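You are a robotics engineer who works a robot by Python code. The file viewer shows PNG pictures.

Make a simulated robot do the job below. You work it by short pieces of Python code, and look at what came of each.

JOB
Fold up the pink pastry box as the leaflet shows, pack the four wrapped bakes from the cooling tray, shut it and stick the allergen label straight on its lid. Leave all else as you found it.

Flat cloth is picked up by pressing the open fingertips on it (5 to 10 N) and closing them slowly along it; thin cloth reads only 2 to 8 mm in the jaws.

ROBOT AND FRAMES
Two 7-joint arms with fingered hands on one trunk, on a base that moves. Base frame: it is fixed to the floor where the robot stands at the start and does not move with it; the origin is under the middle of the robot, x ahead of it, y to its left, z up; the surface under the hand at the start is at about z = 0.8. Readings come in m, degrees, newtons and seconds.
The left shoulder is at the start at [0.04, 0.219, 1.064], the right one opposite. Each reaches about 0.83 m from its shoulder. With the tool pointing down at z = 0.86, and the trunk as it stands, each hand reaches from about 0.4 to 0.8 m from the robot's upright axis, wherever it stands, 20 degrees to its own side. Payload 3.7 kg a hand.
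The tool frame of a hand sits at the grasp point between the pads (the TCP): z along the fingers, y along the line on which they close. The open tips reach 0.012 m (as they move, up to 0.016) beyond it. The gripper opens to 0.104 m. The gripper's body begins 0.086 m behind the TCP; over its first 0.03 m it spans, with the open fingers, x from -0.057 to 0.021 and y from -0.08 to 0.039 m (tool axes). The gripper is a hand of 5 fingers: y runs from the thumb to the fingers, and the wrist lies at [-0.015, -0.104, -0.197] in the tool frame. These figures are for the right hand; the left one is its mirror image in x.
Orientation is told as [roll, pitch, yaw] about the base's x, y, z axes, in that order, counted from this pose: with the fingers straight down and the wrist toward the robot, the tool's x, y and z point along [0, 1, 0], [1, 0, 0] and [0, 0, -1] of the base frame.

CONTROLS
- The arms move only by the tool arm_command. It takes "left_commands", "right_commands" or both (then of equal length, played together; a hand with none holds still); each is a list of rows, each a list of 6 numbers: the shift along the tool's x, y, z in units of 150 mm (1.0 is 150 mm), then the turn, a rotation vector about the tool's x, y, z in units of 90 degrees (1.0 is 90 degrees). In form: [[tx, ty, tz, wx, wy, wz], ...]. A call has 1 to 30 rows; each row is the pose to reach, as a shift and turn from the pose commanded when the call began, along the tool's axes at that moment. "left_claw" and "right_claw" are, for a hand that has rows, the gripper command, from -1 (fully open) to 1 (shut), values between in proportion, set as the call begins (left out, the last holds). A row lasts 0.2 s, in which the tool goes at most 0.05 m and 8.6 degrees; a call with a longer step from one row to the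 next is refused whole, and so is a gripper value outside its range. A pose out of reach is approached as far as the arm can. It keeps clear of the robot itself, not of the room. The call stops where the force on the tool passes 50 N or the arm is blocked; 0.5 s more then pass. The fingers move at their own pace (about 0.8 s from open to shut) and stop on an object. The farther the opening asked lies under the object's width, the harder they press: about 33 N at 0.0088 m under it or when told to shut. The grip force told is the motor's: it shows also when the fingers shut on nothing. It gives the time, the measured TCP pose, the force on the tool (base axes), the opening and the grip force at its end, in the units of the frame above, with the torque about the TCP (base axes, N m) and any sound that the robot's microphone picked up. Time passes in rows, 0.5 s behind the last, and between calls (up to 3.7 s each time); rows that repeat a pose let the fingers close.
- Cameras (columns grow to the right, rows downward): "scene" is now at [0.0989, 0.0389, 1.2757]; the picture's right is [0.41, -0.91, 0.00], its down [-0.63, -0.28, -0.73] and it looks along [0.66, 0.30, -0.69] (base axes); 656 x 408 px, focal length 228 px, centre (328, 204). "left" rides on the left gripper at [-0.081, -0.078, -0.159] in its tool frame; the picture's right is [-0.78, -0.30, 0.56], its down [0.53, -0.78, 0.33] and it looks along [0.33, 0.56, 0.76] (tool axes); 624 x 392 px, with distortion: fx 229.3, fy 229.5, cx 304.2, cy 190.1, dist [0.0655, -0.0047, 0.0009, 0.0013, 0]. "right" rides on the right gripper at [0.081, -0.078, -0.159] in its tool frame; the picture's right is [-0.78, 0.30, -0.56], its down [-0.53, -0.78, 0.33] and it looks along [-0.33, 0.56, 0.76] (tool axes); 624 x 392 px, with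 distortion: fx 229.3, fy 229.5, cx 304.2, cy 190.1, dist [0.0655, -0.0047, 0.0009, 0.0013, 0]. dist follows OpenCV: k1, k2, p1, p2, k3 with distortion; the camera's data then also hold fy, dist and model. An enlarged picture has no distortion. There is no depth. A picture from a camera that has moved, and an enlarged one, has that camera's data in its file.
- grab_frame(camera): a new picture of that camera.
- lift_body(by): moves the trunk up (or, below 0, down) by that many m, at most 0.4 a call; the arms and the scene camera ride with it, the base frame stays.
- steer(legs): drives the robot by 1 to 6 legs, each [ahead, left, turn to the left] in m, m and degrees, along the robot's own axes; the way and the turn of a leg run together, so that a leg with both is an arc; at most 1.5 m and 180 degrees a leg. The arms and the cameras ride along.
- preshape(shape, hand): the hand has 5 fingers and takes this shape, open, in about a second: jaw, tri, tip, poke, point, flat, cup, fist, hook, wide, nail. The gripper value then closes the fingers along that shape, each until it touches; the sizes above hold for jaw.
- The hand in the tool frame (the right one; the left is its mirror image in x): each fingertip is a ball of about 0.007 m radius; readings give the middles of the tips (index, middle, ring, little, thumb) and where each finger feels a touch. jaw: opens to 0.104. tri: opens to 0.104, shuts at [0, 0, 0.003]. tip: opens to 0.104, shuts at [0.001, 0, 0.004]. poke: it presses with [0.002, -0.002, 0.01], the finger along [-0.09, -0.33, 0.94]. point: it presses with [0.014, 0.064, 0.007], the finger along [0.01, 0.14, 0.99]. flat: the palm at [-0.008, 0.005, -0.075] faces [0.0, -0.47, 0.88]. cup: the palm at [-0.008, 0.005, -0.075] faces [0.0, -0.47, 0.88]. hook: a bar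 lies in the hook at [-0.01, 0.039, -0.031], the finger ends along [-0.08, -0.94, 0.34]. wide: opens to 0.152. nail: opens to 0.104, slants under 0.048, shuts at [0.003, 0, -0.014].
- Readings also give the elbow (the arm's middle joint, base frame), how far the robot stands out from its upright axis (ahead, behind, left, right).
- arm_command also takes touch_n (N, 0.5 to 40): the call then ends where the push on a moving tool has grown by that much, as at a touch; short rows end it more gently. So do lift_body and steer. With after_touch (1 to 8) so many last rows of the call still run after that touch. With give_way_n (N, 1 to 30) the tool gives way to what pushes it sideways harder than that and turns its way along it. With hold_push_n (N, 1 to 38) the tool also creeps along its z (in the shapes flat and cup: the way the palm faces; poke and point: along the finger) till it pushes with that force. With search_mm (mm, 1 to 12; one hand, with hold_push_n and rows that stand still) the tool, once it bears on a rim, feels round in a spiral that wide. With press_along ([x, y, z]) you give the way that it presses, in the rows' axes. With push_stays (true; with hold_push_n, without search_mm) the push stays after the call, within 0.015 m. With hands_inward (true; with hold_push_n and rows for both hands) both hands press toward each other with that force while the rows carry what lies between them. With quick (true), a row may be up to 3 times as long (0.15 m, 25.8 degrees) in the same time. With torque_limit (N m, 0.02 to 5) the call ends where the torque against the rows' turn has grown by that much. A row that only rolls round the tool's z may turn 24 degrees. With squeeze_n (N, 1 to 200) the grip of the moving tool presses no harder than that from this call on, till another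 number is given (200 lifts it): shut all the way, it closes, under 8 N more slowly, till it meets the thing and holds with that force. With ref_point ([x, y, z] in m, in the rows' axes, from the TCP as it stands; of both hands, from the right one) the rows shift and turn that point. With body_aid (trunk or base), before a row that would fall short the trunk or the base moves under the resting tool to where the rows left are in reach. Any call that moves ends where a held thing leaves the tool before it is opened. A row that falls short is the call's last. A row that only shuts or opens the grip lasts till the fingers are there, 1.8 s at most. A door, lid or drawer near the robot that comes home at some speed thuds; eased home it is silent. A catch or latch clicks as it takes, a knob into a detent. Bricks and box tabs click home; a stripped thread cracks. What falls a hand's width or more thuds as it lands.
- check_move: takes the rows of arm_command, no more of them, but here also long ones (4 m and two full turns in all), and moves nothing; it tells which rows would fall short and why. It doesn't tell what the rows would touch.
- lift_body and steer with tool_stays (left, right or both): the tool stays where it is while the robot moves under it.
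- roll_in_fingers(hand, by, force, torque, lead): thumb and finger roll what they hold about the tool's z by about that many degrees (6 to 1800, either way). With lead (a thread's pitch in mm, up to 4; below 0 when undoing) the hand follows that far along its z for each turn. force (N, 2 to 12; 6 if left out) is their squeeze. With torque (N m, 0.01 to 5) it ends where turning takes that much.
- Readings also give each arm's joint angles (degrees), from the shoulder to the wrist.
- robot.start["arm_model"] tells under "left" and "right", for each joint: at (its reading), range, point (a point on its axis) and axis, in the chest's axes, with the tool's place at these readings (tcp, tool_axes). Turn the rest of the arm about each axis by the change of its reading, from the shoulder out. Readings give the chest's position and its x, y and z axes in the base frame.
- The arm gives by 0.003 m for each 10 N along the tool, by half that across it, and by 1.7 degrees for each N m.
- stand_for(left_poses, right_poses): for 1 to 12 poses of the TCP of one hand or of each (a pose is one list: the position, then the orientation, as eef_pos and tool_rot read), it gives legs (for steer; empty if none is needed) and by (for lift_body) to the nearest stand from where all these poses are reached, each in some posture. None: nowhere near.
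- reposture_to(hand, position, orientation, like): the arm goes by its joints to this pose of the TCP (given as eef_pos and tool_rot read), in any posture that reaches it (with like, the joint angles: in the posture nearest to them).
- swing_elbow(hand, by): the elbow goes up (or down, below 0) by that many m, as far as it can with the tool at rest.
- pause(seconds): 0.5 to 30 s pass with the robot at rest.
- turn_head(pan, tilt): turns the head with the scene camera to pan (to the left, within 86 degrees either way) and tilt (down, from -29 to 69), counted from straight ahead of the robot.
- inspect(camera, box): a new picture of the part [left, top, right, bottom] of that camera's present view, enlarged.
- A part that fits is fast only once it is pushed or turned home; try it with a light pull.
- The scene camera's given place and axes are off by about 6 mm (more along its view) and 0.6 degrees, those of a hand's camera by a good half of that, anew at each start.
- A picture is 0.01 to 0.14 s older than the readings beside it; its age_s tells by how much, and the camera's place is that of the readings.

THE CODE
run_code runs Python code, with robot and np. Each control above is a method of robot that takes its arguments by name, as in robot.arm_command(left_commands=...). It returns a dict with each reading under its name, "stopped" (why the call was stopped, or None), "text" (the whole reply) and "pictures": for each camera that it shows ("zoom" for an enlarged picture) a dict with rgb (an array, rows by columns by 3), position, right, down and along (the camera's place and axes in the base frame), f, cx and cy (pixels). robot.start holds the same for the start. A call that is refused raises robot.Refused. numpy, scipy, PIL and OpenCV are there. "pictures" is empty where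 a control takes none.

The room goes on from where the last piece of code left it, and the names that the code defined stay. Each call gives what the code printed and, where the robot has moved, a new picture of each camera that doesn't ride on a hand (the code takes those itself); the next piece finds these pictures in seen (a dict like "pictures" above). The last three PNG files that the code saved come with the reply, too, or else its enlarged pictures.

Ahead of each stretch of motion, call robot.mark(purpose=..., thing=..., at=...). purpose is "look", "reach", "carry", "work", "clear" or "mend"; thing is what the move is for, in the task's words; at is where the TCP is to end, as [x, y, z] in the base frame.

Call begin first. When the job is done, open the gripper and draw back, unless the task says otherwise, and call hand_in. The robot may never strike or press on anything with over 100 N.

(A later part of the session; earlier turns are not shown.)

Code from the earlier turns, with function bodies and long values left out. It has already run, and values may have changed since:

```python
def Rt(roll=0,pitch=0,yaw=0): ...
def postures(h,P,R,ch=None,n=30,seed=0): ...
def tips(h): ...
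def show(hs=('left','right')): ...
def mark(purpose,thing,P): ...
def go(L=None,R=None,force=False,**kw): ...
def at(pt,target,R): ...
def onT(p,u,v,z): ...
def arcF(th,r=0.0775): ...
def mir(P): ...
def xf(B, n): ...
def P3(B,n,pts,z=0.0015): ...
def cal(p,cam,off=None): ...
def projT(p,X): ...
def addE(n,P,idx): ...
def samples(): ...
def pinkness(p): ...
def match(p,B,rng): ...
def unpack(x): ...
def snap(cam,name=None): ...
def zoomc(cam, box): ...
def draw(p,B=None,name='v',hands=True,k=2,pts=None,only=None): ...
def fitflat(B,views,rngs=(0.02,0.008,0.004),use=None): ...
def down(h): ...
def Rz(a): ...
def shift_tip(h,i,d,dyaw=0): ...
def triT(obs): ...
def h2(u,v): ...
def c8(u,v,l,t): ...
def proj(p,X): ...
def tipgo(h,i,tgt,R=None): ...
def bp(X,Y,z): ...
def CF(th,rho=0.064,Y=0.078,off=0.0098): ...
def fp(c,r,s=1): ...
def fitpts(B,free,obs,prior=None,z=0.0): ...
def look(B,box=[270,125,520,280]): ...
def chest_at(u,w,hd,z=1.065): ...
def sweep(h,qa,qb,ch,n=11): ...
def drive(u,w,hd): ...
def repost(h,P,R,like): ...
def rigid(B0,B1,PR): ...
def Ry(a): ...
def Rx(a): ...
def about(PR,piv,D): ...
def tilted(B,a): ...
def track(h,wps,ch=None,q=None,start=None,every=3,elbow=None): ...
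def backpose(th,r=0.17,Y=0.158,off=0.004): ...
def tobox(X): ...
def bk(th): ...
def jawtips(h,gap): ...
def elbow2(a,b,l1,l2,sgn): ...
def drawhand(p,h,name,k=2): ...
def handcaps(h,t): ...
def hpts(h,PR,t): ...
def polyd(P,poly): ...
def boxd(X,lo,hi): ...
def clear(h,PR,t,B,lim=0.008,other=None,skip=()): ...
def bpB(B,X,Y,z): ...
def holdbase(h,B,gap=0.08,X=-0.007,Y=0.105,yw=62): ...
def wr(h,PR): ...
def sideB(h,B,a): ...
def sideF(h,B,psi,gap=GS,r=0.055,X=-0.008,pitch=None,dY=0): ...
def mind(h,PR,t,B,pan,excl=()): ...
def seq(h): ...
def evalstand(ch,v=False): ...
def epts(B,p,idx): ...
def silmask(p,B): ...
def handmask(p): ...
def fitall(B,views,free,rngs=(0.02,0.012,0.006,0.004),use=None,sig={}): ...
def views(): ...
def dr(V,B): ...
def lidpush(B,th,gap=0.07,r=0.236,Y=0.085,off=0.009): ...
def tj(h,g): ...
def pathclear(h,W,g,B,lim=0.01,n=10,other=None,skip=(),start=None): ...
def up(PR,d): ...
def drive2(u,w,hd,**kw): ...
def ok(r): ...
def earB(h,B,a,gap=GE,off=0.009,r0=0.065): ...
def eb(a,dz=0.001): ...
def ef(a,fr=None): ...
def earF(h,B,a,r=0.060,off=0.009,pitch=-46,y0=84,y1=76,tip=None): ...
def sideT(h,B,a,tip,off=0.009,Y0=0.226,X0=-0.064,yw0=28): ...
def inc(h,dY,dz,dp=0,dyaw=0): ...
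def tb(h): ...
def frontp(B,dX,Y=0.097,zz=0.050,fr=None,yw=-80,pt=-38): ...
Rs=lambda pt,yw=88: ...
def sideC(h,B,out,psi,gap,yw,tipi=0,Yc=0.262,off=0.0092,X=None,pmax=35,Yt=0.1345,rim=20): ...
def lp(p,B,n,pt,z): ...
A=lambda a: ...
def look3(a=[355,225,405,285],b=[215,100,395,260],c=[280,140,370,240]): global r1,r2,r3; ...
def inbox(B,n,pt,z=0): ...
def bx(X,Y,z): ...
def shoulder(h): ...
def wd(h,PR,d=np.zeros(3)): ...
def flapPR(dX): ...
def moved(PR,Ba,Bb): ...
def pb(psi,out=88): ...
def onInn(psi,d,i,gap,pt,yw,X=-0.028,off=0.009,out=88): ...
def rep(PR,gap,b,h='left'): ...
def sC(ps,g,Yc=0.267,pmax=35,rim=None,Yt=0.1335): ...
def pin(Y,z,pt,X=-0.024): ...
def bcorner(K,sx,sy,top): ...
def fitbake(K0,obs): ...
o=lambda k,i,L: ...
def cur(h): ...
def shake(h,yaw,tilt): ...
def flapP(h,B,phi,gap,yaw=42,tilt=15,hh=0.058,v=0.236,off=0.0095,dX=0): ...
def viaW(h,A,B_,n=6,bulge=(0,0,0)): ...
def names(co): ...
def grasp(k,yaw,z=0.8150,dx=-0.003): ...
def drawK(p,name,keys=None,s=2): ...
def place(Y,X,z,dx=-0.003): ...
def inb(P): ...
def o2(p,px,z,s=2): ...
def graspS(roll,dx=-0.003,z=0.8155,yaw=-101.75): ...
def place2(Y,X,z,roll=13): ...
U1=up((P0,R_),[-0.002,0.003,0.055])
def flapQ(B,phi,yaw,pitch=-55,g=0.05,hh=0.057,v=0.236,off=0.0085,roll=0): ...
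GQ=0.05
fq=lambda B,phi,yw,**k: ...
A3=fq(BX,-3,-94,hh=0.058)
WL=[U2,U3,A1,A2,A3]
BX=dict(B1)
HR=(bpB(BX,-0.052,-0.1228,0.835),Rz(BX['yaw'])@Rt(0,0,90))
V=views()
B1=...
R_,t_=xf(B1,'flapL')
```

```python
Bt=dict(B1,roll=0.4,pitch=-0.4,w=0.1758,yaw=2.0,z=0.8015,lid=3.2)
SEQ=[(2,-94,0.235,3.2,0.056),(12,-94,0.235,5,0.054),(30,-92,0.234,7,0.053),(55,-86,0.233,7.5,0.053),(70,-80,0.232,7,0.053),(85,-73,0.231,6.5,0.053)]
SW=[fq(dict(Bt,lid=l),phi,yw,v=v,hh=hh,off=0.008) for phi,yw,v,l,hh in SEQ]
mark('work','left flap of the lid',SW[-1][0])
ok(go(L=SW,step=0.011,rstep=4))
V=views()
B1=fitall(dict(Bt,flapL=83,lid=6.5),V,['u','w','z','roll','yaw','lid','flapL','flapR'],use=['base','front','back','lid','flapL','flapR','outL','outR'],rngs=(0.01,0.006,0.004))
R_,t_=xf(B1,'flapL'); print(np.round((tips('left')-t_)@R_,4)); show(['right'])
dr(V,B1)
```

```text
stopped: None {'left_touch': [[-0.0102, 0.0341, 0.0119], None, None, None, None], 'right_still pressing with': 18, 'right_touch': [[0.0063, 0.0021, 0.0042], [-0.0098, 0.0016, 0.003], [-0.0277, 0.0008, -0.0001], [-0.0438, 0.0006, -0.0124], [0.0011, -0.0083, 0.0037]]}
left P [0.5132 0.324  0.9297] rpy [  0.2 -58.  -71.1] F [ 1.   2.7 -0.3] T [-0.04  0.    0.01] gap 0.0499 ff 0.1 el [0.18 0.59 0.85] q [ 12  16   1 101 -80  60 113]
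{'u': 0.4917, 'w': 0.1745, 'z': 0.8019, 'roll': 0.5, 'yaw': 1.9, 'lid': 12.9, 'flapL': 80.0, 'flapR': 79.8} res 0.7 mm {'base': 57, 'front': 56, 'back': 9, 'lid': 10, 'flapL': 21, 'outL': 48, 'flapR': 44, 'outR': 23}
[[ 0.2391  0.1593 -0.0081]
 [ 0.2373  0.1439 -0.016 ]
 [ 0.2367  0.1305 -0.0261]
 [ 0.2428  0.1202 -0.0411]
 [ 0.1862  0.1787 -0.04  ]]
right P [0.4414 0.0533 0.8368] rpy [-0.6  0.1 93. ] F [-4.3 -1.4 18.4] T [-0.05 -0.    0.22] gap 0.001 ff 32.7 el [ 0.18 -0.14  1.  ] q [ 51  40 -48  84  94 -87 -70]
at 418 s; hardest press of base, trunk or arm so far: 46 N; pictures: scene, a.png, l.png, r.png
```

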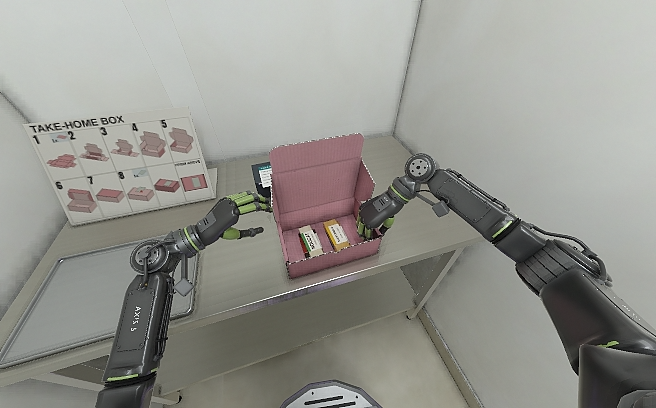

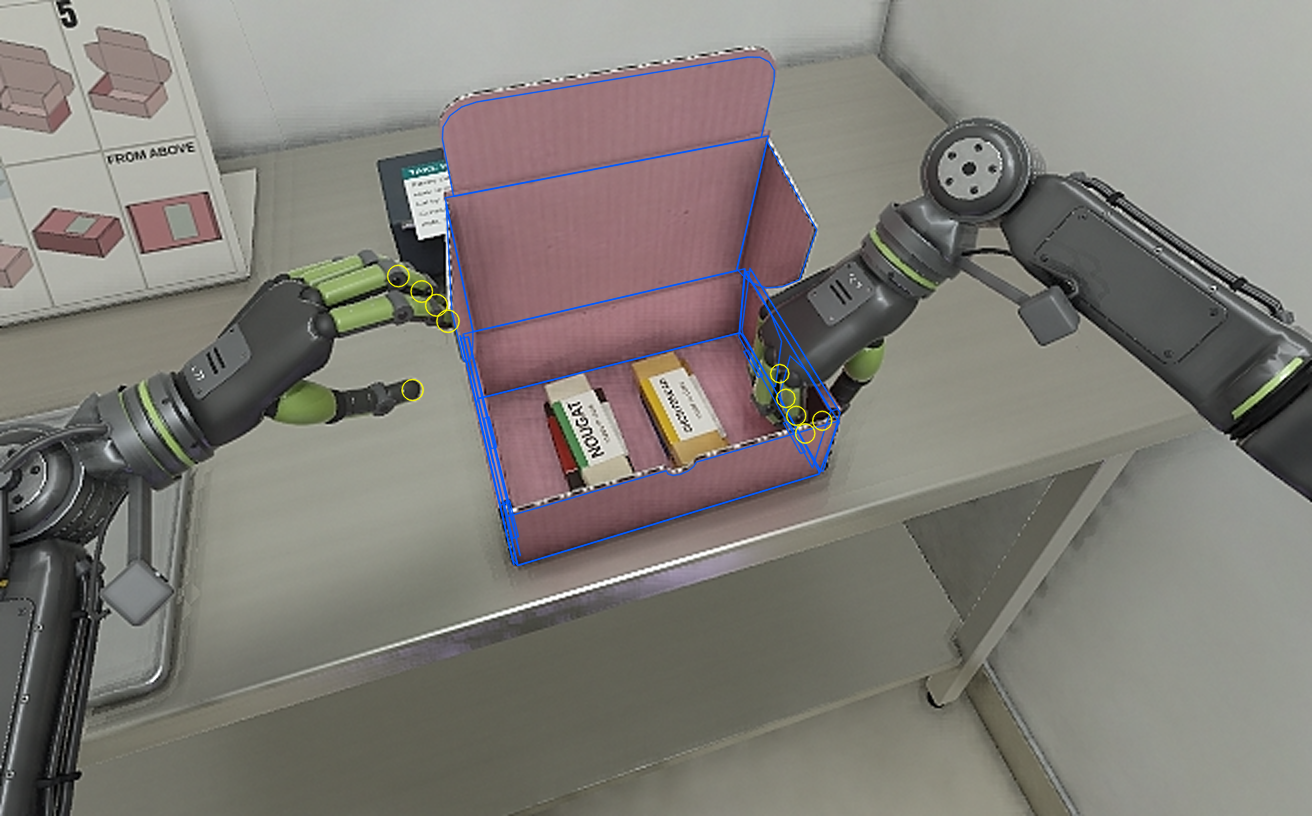

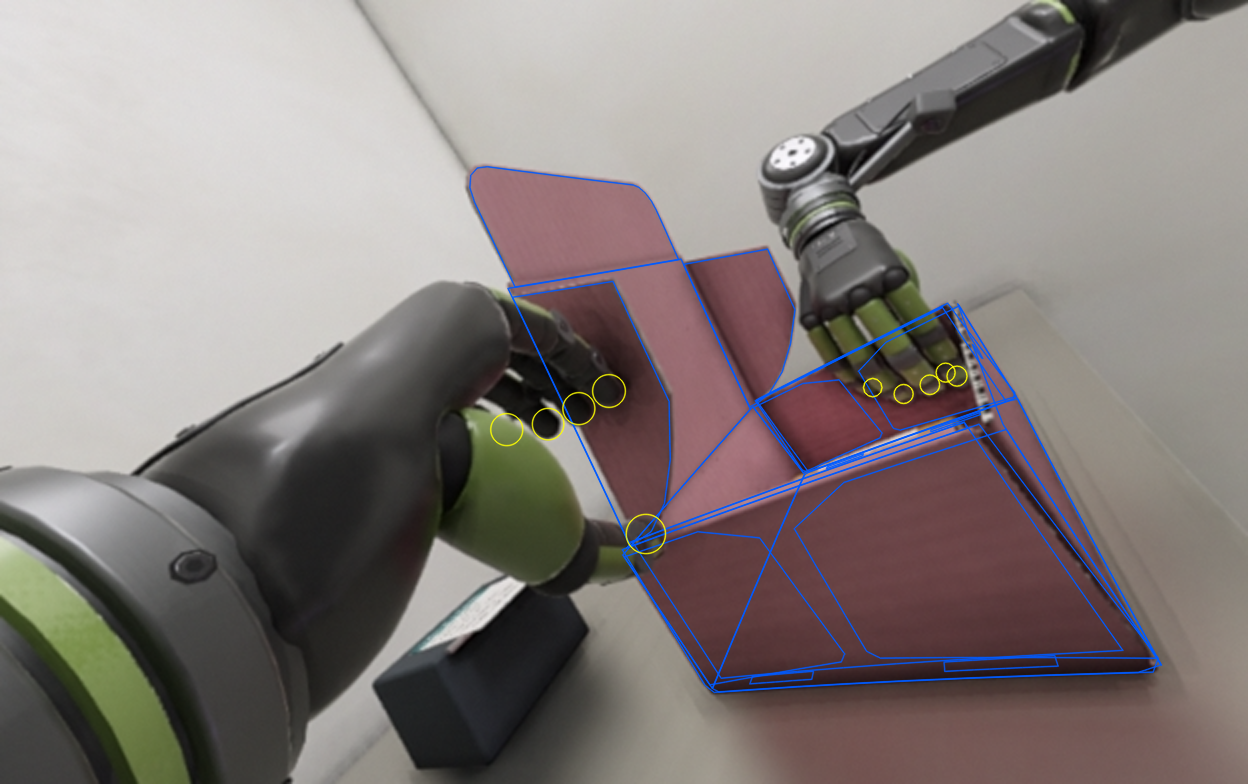

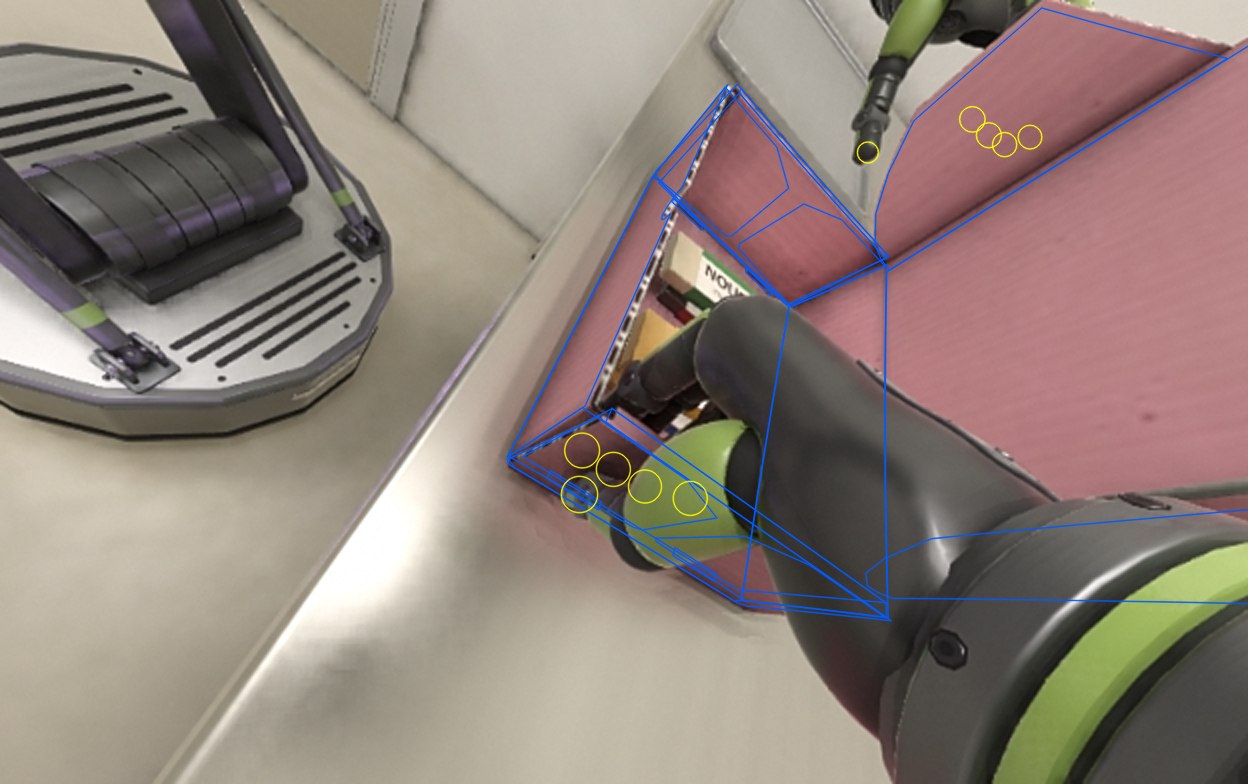

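```python
Bt=dict(B1)
SEQ=[(92,-67,0.239,12,0.0465),(106,-58,0.2385,10.5,0.047),(123,-48,0.238,9,0.0475)]
SW=[fq(dict(Bt,lid=l),phi,yw,v=v,hh=hh,off=0.007) for phi,yw,v,l,hh in SEQ]
for w in SW: print(np.round(w[0],4))
print(clear('left',SW[-1],tj('left',GQ),dict(Bt,lid=9,flapL=122),lim=0.01))
r=go(L=SW,check=True,step=0.01,rstep=4)
if 'every row' in r['text']:
    mark('work','left flap of the lid',SW[-1][0])
    ok(go(L=SW,step=0.009,rstep=4))
    V=views()
    B1=fitall(dict(Bt,flapL=120,lid=9),V,['u','w','z','roll','yaw','lid','flapL','flapR'],use=['base','front','back','lid','flapL','flapR','outL','outR'],rngs=(0.01,0.006,0.004))
    R_,t_=xf(B1,'flapL'); print(np.round((tips('left')-t_)@R_,4)); show(['right'])
    dr(V,B1)
```

```text
[0.5101 0.3127 0.9296]
[0.5089 0.3005 0.9305]
[0.5115 0.2855 0.9317]
index2/flapL:-3 middle2/flapL:0 ring2/flapL:5 index1/flapL:7 middle1/flapL:10 thumb2/outL:10 thumb2/rimL:10
7 every row is in reach
left fingertips at the last pose, as now bent (base frame): [[0.42, 0.411, 0.956], [0.428, 0.426, 0.956], [0.433, 0.441, 0.959], [0.433, 0.46, 0.967], [0.392, 0.433, 0.901]]
stopped: None {'left_touch': [[-0.0099, 0.0341, 0.0124], None, None, None, None], 'right_still pressing with': 18, 'right_touch': [[0.0059, 0.0027, 0.0046], [-0.0097, 0.0007, 0.0028], [-0.0264, 0.0001, 0.0002], [-0.0435, 0.0, -0.0122], [0.0014, -0.0069, 0.0024]]}
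left P [0.511  0.2866 0.9338] rpy [ -0.1 -58.3 -46. ] F [-0.8  2.2  0.6] T [-0.07 -0.01  0.02] gap 0.0492 ff 0.1 el [0.12 0.56 0.83] q [   1    9   -8  118 -120   31  138]
{'u': 0.4952, 'w': 0.1707, 'z': 0.8035, 'roll': -0.1, 'yaw': -0.7, 'lid': 8.4, 'flapL': 112.5, 'flapR': 81.6} res 0.6 mm {'base': 18, 'front': 34, 'back': 1, 'lid': 14, 'flapL': 23, 'outL': 53, 'flapR': 46, 'outR': 17}
[[ 0.2395  0.1675 -0.0055]
 [ 0.2394  0.1513 -0.012 ]
 [ 0.2405  0.1371 -0.0208]
 [ 0.2483  0.126  -0.0344]
 [ 0.1873  0.1794 -0.0418]]
right P [0.4418 0.0524 0.8361] rpy [-0.4 -0.1 93. ] F [-2.  -3.3 17.3] T [-0.08  0.04  0.09] gap 0.001 ff 33.0 el [ 0.19 -0.14  1.  ] q [ 51  40 -48  84  94 -87 -70]
at 420 s; hardest press of base, trunk or arm so far: 46 N; pictures: scene, a.png, l.png, r.png
```

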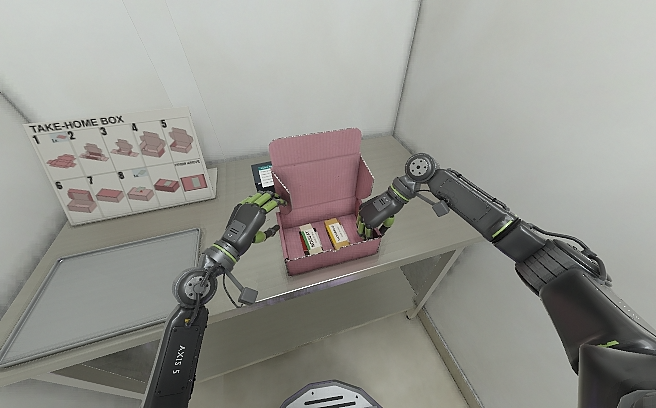

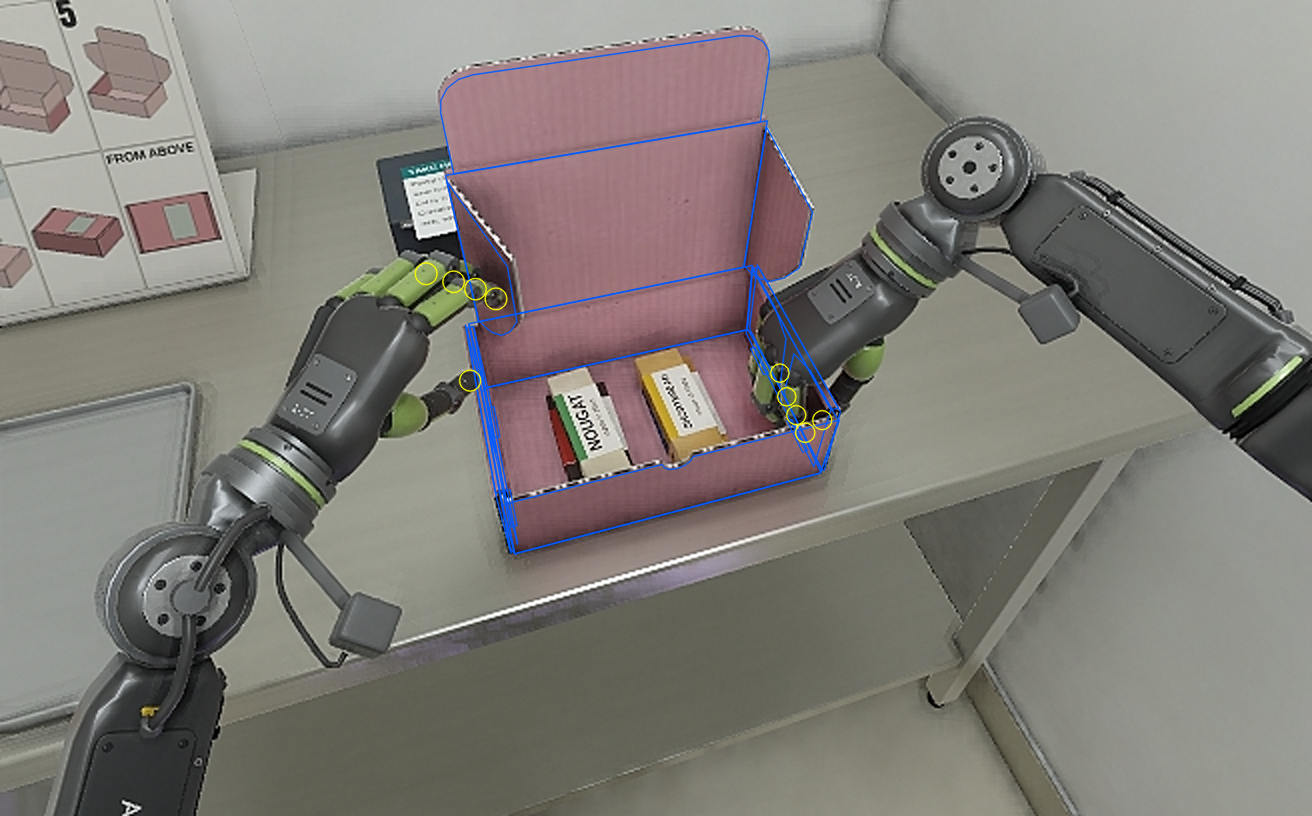

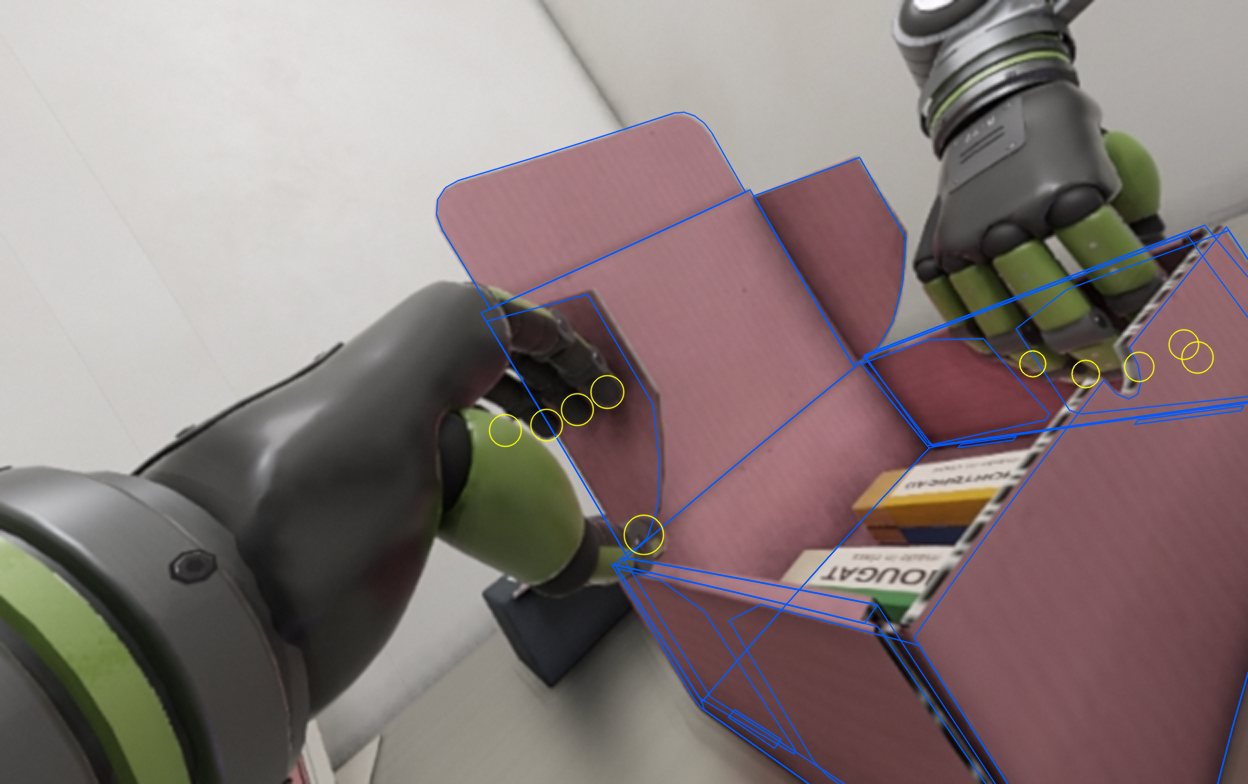

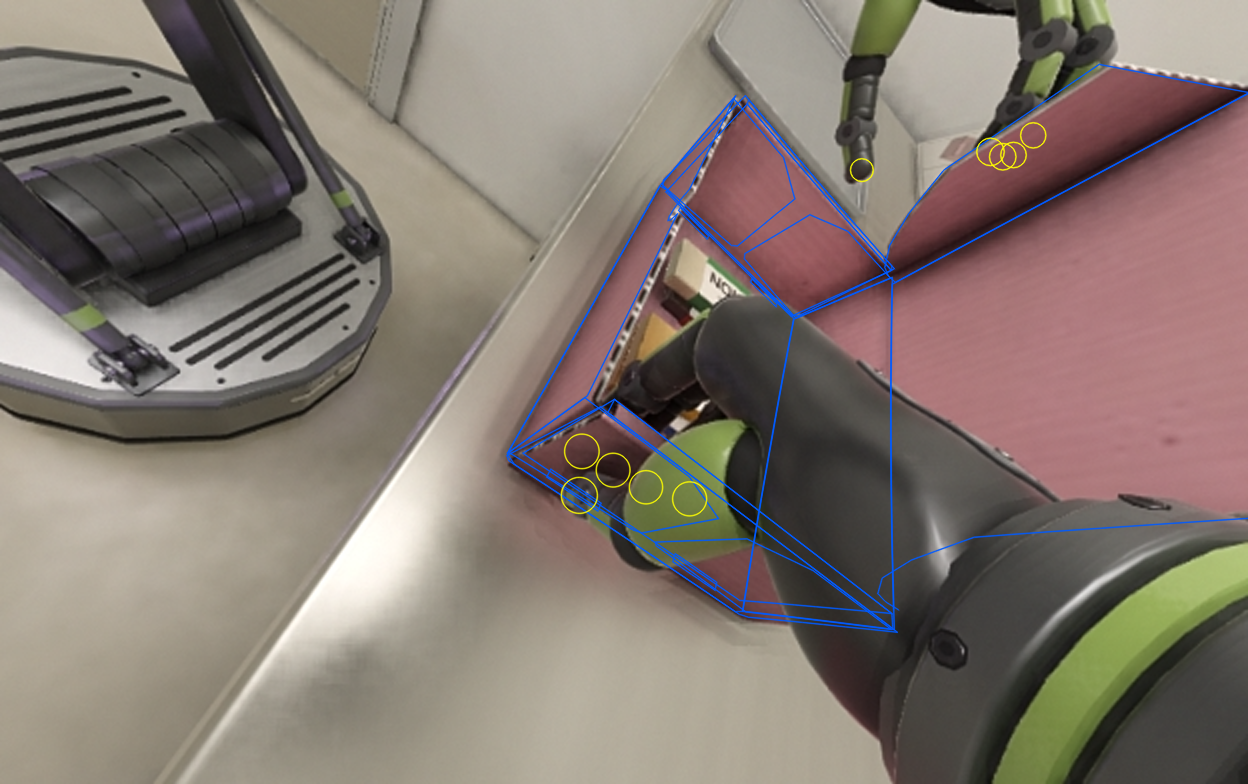

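```python
Bt=dict(B1,flapL=115)
R_,t_=xf(Bt,'flapL'); nrm=R_[:,2]; print(nrm)
P0,Rl=cur('left')
W1=(P0+nrm*0.0085+[0,0,-0.001],Rl)
ok(go(L=[W1],step=0.005))
V=views()
B1=fitall(dict(Bt,flapL=121),V,['u','w','z','roll','pitch','yaw','lid','flapL','flapR'],use=['base','front','back','lid','flapL','flapR','outL','outR'],rngs=(0.008,0.005,0.004))
R_,t_=xf(B1,'flapL'); print(np.round((tips('left')-t_)@R_,4)); show(['right'])
dr(V,B1)
```

```text
[ 0.4106 -0.911   0.0393]
stopped: None {'left_touch': [[-0.0096, 0.034, 0.0116], None, None, None, None], 'right_still pressing with': 18, 'right_touch': [[0.0065, 0.0027, 0.0039], [-0.0091, 0.0014, 0.003], [-0.0268, -0.0003, -0.0004], [-0.0425, -0.0003, -0.012], [0.0007, -0.0068, 0.0035]]}
left P [0.5142 0.2786 0.9308] rpy [ -0.2 -58.3 -46. ] F [-0.8  1.2  0.6] T [-0.04 -0.05  0.03] gap 0.05 ff 0.1 el [0.13 0.57 0.83] q [   2   12  -12  117 -123   28  141]
{'u': 0.496, 'w': 0.1712, 'z': 0.8029, 'roll': 0.0, 'pitch': -0.9, 'yaw': -0.7, 'lid': 6.6, 'flapL': 121.4, 'flapR': 81.8} res 0.5 mm {'base': 17, 'front': 33, 'back': 3, 'lid': 12, 'flapL': 21, 'outL': 52, 'flapR': 46, 'outR': 18}
[[ 0.2348  0.1692 -0.0064]
 [ 0.235   0.1522 -0.0103]
 [ 0.2362  0.1368 -0.0168]
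 [ 0.244   0.1238 -0.0286]
 [ 0.182   0.1744 -0.0434]]
right P [0.4418 0.0524 0.8361] rpy [-0.4 -0.1 93. ] F [-0.6 -1.4 18.2] T [-0.08  0.05  0.11] gap 0.001 ff 33.1 el [ 0.19 -0.14  1.  ] q [ 51  40 -48  84  94 -87 -70]
at 421 s; hardest press of base, trunk or arm so far: 46 N; pictures: scene, a.png, l.png, r.png
```

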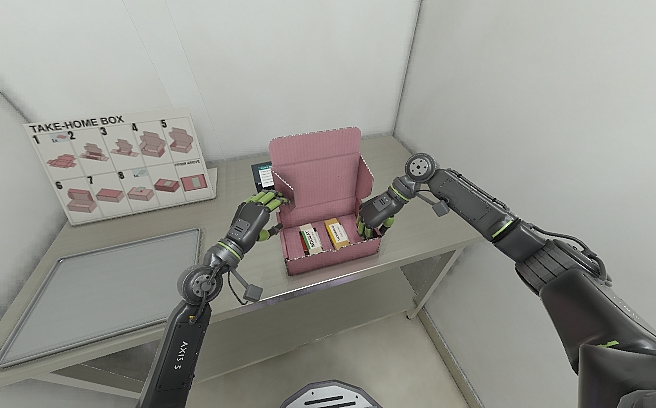

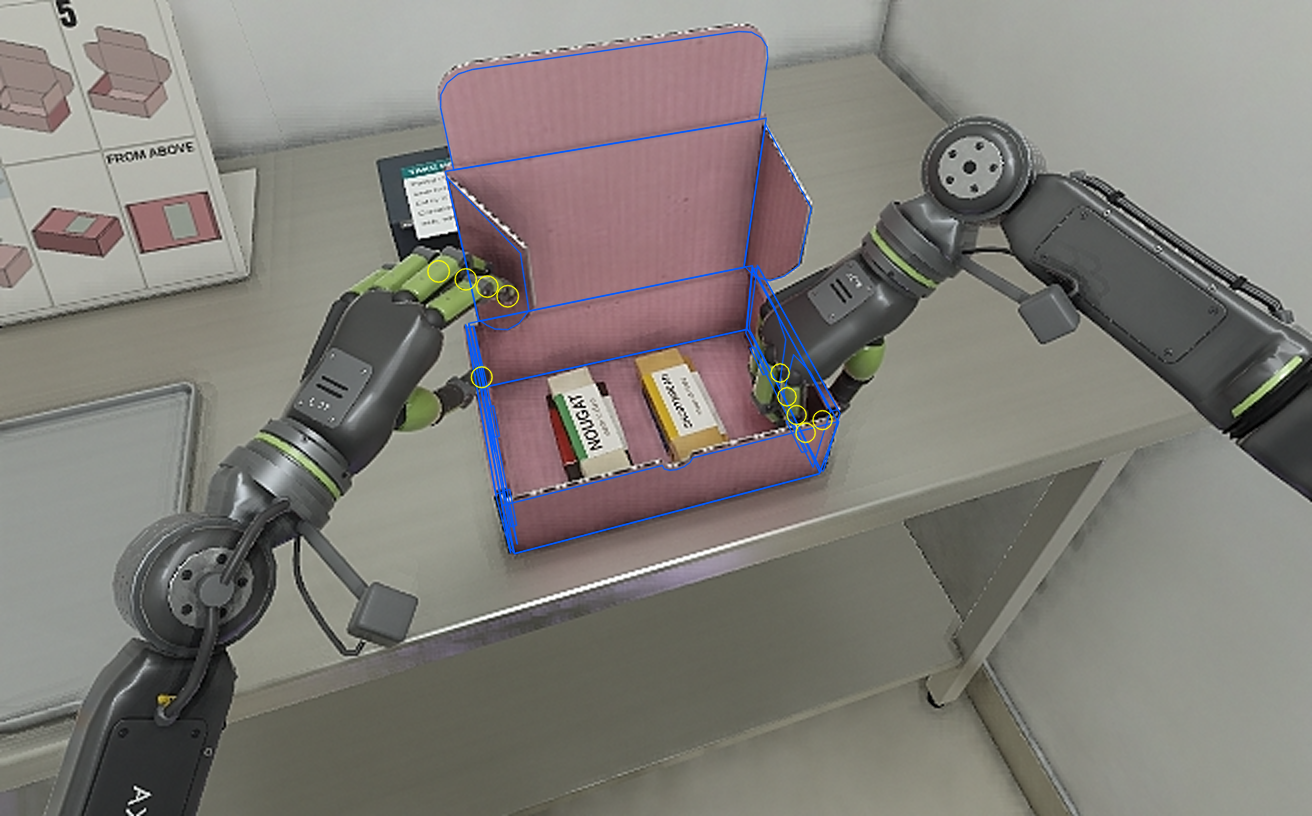

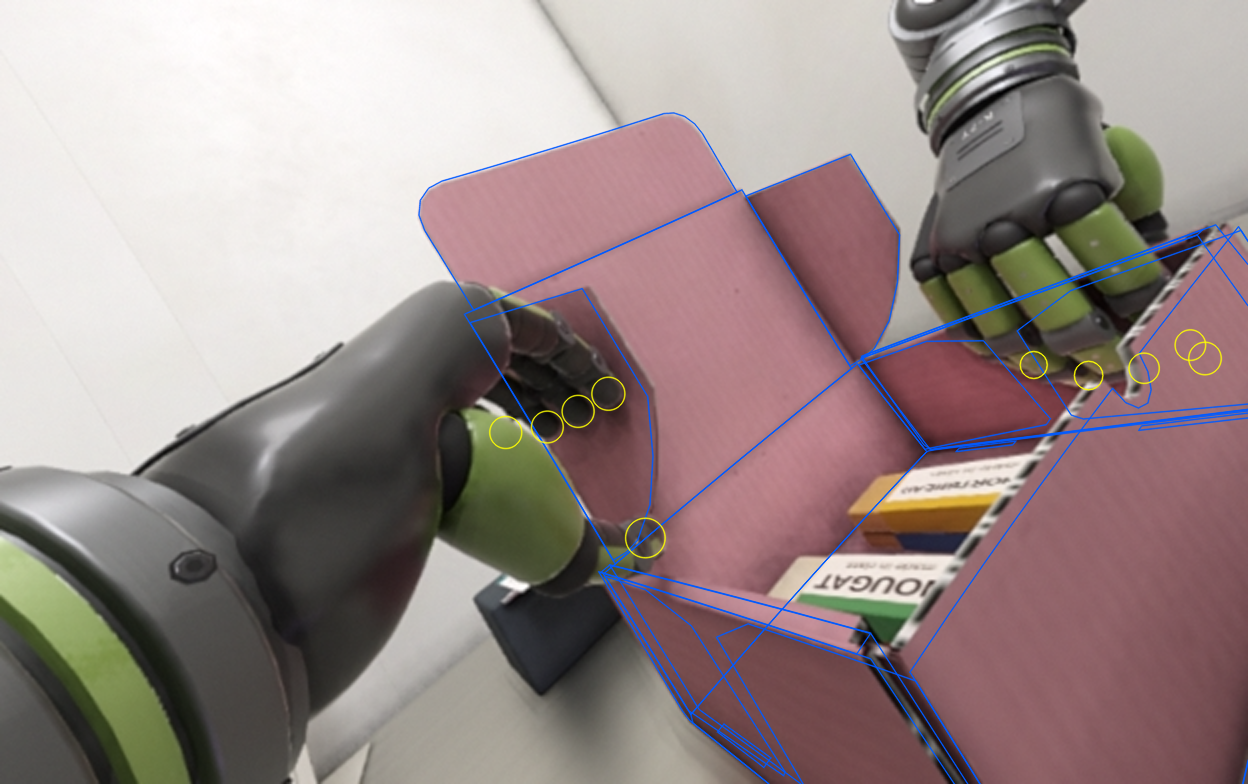

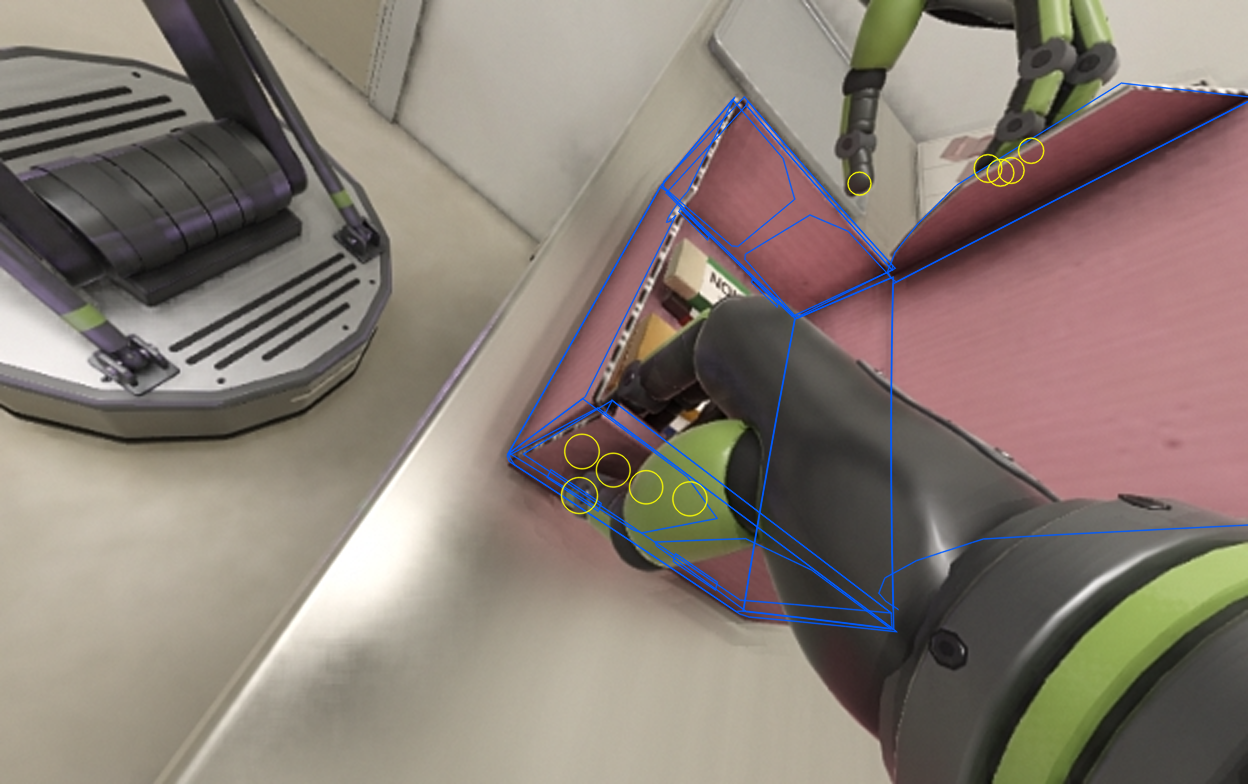

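```python
Bt=dict(B1)
SEQ=[(105,-56,0.235,7,0.056),(85,-68,0.235,7.5,0.056),(62,-80,0.233,7.5,0.058)]
SW=[fq(dict(Bt,lid=l),phi,yw,v=v,hh=hh,off=0.007) for phi,yw,v,l,hh in SEQ]
mark('clear','left flap of the lid',SW[-1][0])
ok(go(L=SW,step=0.016,rstep=7))
V=views()
B1=fitall(dict(Bt,flapL=82,lid=7.5),V,['u','w','z','roll','pitch','yaw','lid','flapL','flapR','tuck'],use=['base','front','back','lid','flapL','flapR','outL','outR','tuck'],rngs=(0.01,0.006,0.004))
dr(V,B1)
```

```text
stopped: None {'right_still pressing with': 18, 'right_touch': [[0.0068, 0.0025, 0.0041], [-0.0086, 0.0016, 0.0024], [-0.0269, 0.0009, -0.0006], [-0.0435, 0.0003, -0.0119], [0.0008, -0.0065, 0.0035]]}
left P [0.5314 0.3354 0.9274] rpy [ -0.4 -57.9 -80.4] F [ 1.3 -0.2  0.3] T [ 0.   -0.03 -0.02] gap 0.0495 ff 0.1 el [0.23 0.63 0.89] q [ 22  28 -11  87 -61  62 104]
{'u': 0.4985, 'w': 0.1731, 'z': 0.8009, 'roll': 0.7, 'pitch': -2.3, 'yaw': 0.0, 'lid': 4.5, 'flapL': 82.8, 'flapR': 80.9, 'tuck': -6.7} res 0.8 mm {'base': 32, 'front': 65, 'back': 10, 'lid': 14, 'tuck': 78, 'flapL': 40, 'outL': 59, 'flapR': 46, 'outR': 15}
at 424 s; hardest press of base, trunk or arm so far: 46 N; pictures: scene, a.png, l.png, r.png
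```

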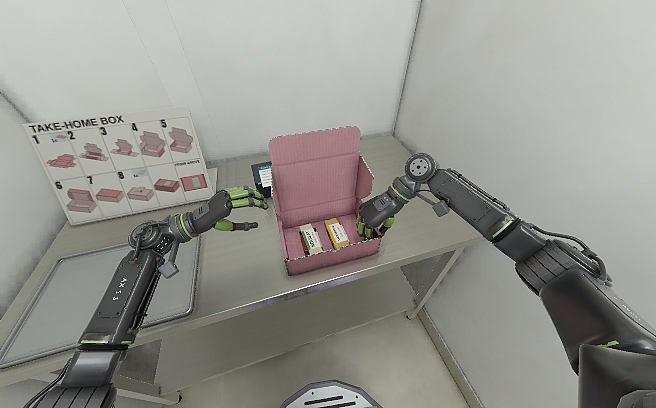

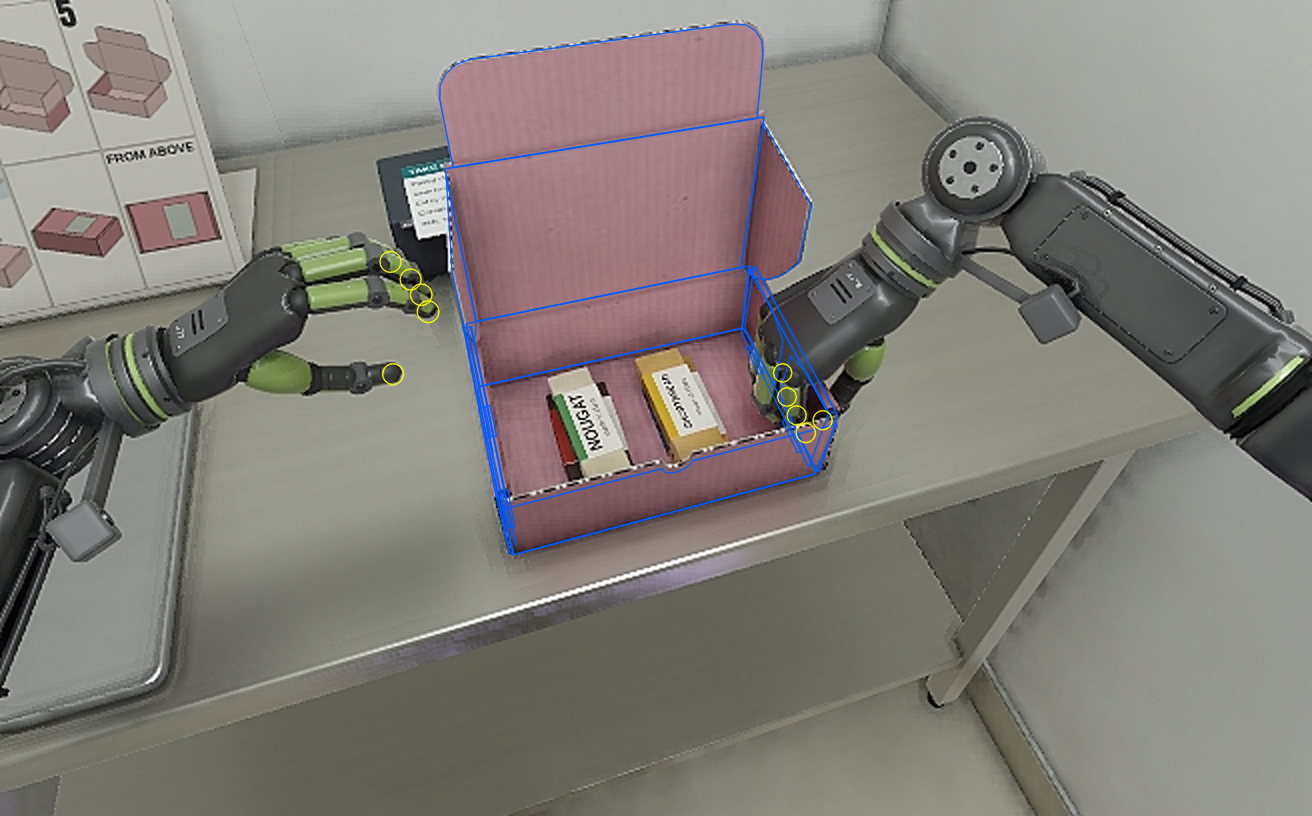

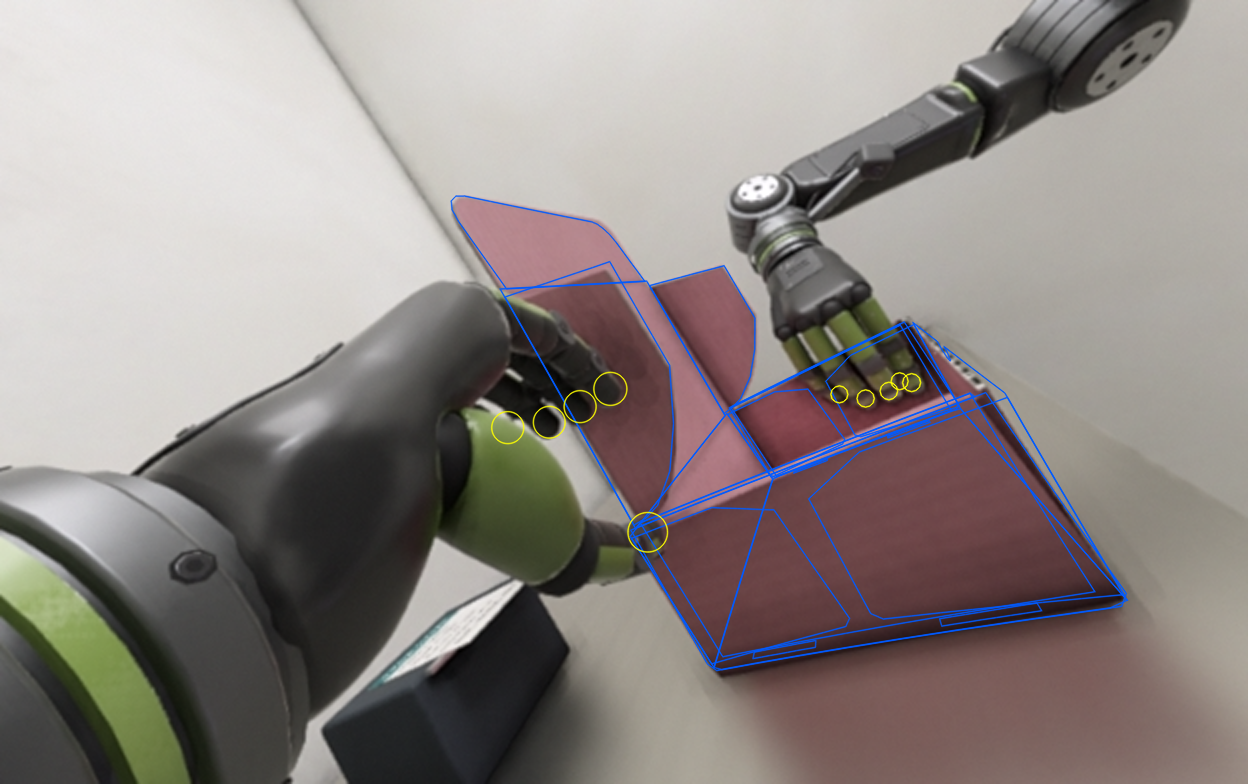

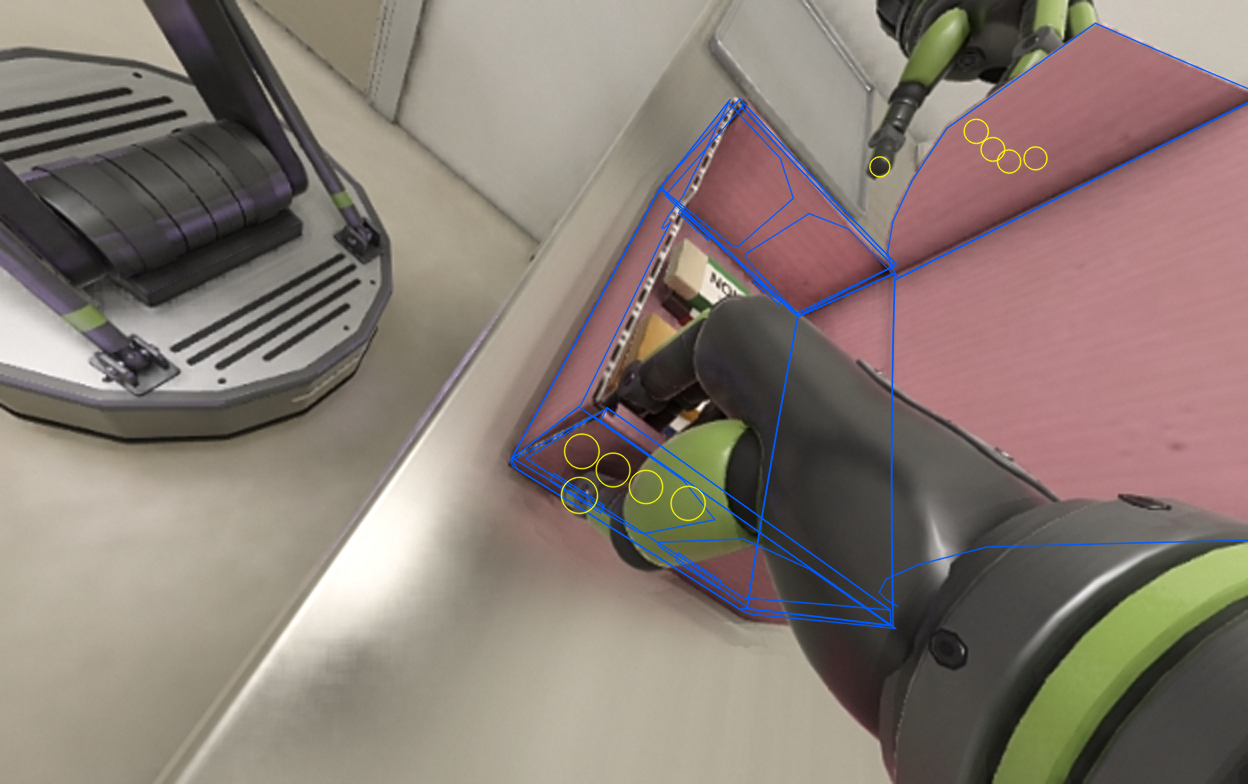

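```python
BX=dict(B1,u=0.4955,w=0.1718,z=0.8015,roll=0,pitch=0,yaw=-0.4,lid=7,tuck=0,back=86.3,front=86.3)
VT=0.30957
def pinP(B,lid,th,pitch,d=0.053,Y=0.015):
    b=dict(B,lid=lid,tuck=th); c=P3(b,'tuck',(VT+d,Y),0)[0]
    return at([0,0,0.003],c,Rz(B['yaw'])@Rt(0,pitch,0)),b
def steerP(B,lid,th,pitch,g,d=0.045,Y=0.005,off=0.0085):
    b=dict(B,lid=lid,tuck=th); c=P3(b,'tuck',(VT+d,Y),-off)[0]
    return at(tj('right',g)[1],c,Rz(B['yaw'])@Rt(0,pitch,0)),b
q=np.array([51,40,-48,84,94,-87,-70.])
for lid,th,pt in ((7,0,-15),(7,25,-35),(7,50,-55),(7,75,-72),(7,95,-85)):
    PR,b=pinP(BX,lid,th,pt)
    print(th,np.round(PR[0],3),np.round(wr('right',PR),3),wd('right',PR),'|',clear('right',PR,tj('right',0.002),b,lim=0.006))
for lid,th,pt in ((10,85,-80),(25,90,-72),(45,96,-62),(65,99,-52),(76,95,-48)):
    PR,b=steerP(BX,lid,th,pt,0.05)
    print(lid,np.round(PR[0],3),np.round(wr('right',PR),3),wd('right',PR),'|',clear('right',PR,tj('right',0.05),b,lim=0.012),inbox(b,'tuck',(VT+0.074,0),0))
PR,b=pinP(BX,7,0,-15)
for o_ in postures('right',*PR,n=16)[::2]: print(o_)
PR,b=pinP(BX,7,95,-85); print()
for o_ in postures('right',*PR,n=16)[::2]: print(o_)
PR,b=steerP(BX,65,99,-52,0.05); print()
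for o_ in postures('right',*PR,n=16)[::2]: print(o_)
```

```text
0 [0.567 0.186 1.087] [0.416 0.172 1.25 ] 0.425 | ring2/tuck:-1 index2/tuck:-1 little2/tuck:-1 middle2/tuck:-1 thumb2/tuck:0
25 [0.544 0.186 1.08 ] [0.346 0.173 1.182] 0.346 | index2/tuck:-1 middle2/tuck:-1 ring2/tuck:0 little2/tuck:0 thumb2/tuck:0
50 [0.526 0.187 1.065] [0.305 0.173 1.092] 0.309 | index2/tuck:-1 middle2/tuck:-1 ring2/tuck:0 thumb2/tuck:0 little2/tuck:1
75 [0.517 0.187 1.043] [0.297 0.173 1.005] 0.327 | index2/tuck:-1 middle2/tuck:-1 ring2/tuck:0 thumb2/tuck:0 little2/tuck:3
95 [0.516 0.187 1.024] [0.31  0.173 0.937] 0.372 | index2/tuck:-1 middle2/tuck:-1 ring2/tuck:0 thumb2/tuck:0 little2/tuck:5
10 [0.509 0.188 1.007] [0.296 0.174 0.939] 0.36 | middle2/tuck:-1 index2/tuck:0 ring2/tuck:1 little2/tuck:4 [[-0.0063  0.      0.2273]]
25 [0.466 0.188 0.983] [0.246 0.175 0.945] 0.319 | middle2/tuck:-1 index2/tuck:0 ring2/tuck:3 [[-0.0402  0.      0.1925]]
45 [0.423 0.188 0.939] [0.201 0.175 0.94 ] 0.291 | index2/tuck:0 middle2/tuck:0 ring2/tuck:4 [[-0.067   0.      0.1373]]
65 [0.399 0.188 0.889] [0.18  0.175 0.929] 0.286 | middle2/tuck:-1 index2/tuck:0 ring2/tuck:3 [[-0.0751  0.      0.0804]]
76 [0.391 0.189 0.861] [0.175 0.175 0.916] 0.293 | index2/front:-3 ring2/front:-1 middle2/front:0 index2/tuck:0 middle2/tuck:0 ring2/tuck:2 little2/front:11 [[-0.0781  0.      0.0508]]
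(array([0.28, 0.14, 0.99]), array([  56.,  -18.,  -13.,   99.,  -10., -105.,    6.]), 5)
(array([0.28, 0.16, 0.99]), array([  55.,  -23.,   -9.,   99.,  -16., -104.,    1.]), 0)
(array([0.28, 0.16, 0.99]), array([  55.,  -23.,   -9.,   99.,  -16., -104.,    1.]), 0)
(array([0.3 , 0.03, 1.02]), array([  64.,    3.,  -33.,   99.,   16., -104.,   31.]), 11)
(array([ 0.3 , -0.02,  1.06]), array([  72.,   12.,  -45.,   99., -152.,   99., -137.]), 12)
(array([ 0.27, -0.08,  1.22]), array([ 106.,   25.,  -90.,   99., -123.,   74., -109.]), 41)

(array([0.04, 0.14, 0.83]), array([ -0.,  -9., -20., 112.,  30.,   9., -44.]), 14)
(array([0.04, 0.15, 0.83]), array([ -1., -12., -19., 112.,  12.,   8., -27.]), 11)
(array([0.03, 0.16, 0.84]), array([ -2., -14., -17., 112.,  -5.,   8., -11.]), 9)
(array([0.03, 0.16, 0.84]), array([ -2., -14., -17., 112.,  -8.,   8.,  -8.]), 9)
(array([0.03, 0.21, 0.85]), array([  -4.,  -23.,  -11.,  112.,  124.,  -14., -145.]), 0)
(array([ 0.16, -0.08,  0.91]), array([ 34.,  28., -67., 112., -80., -61.,  98.]), 32)

(array([-0.11,  0.17,  0.86]), array([-28., -10., -23., 132., -23., -18.,   3.]), 12)
(array([ 0.02, -0.06,  0.86]), array([  4.,  29., -58., 132., -59., -59.,  69.]), 12)
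(array([ 0.04, -0.07,  0.87]), array([   9.,   31.,  -63.,  132.,  121.,   64., -108.]), 12)
(array([-0.11,  0.22,  0.88]), array([-32., -20., -18., 132.,  11., -17., -37.]), 3)
(array([-0.11,  0.22,  0.89]), array([-32., -21., -17., 132.,  14., -17., -41.]), 2)
at 424 s; hardest press of base, trunk or arm so far: 46 N; pictures: none, as the robot has not moved
```

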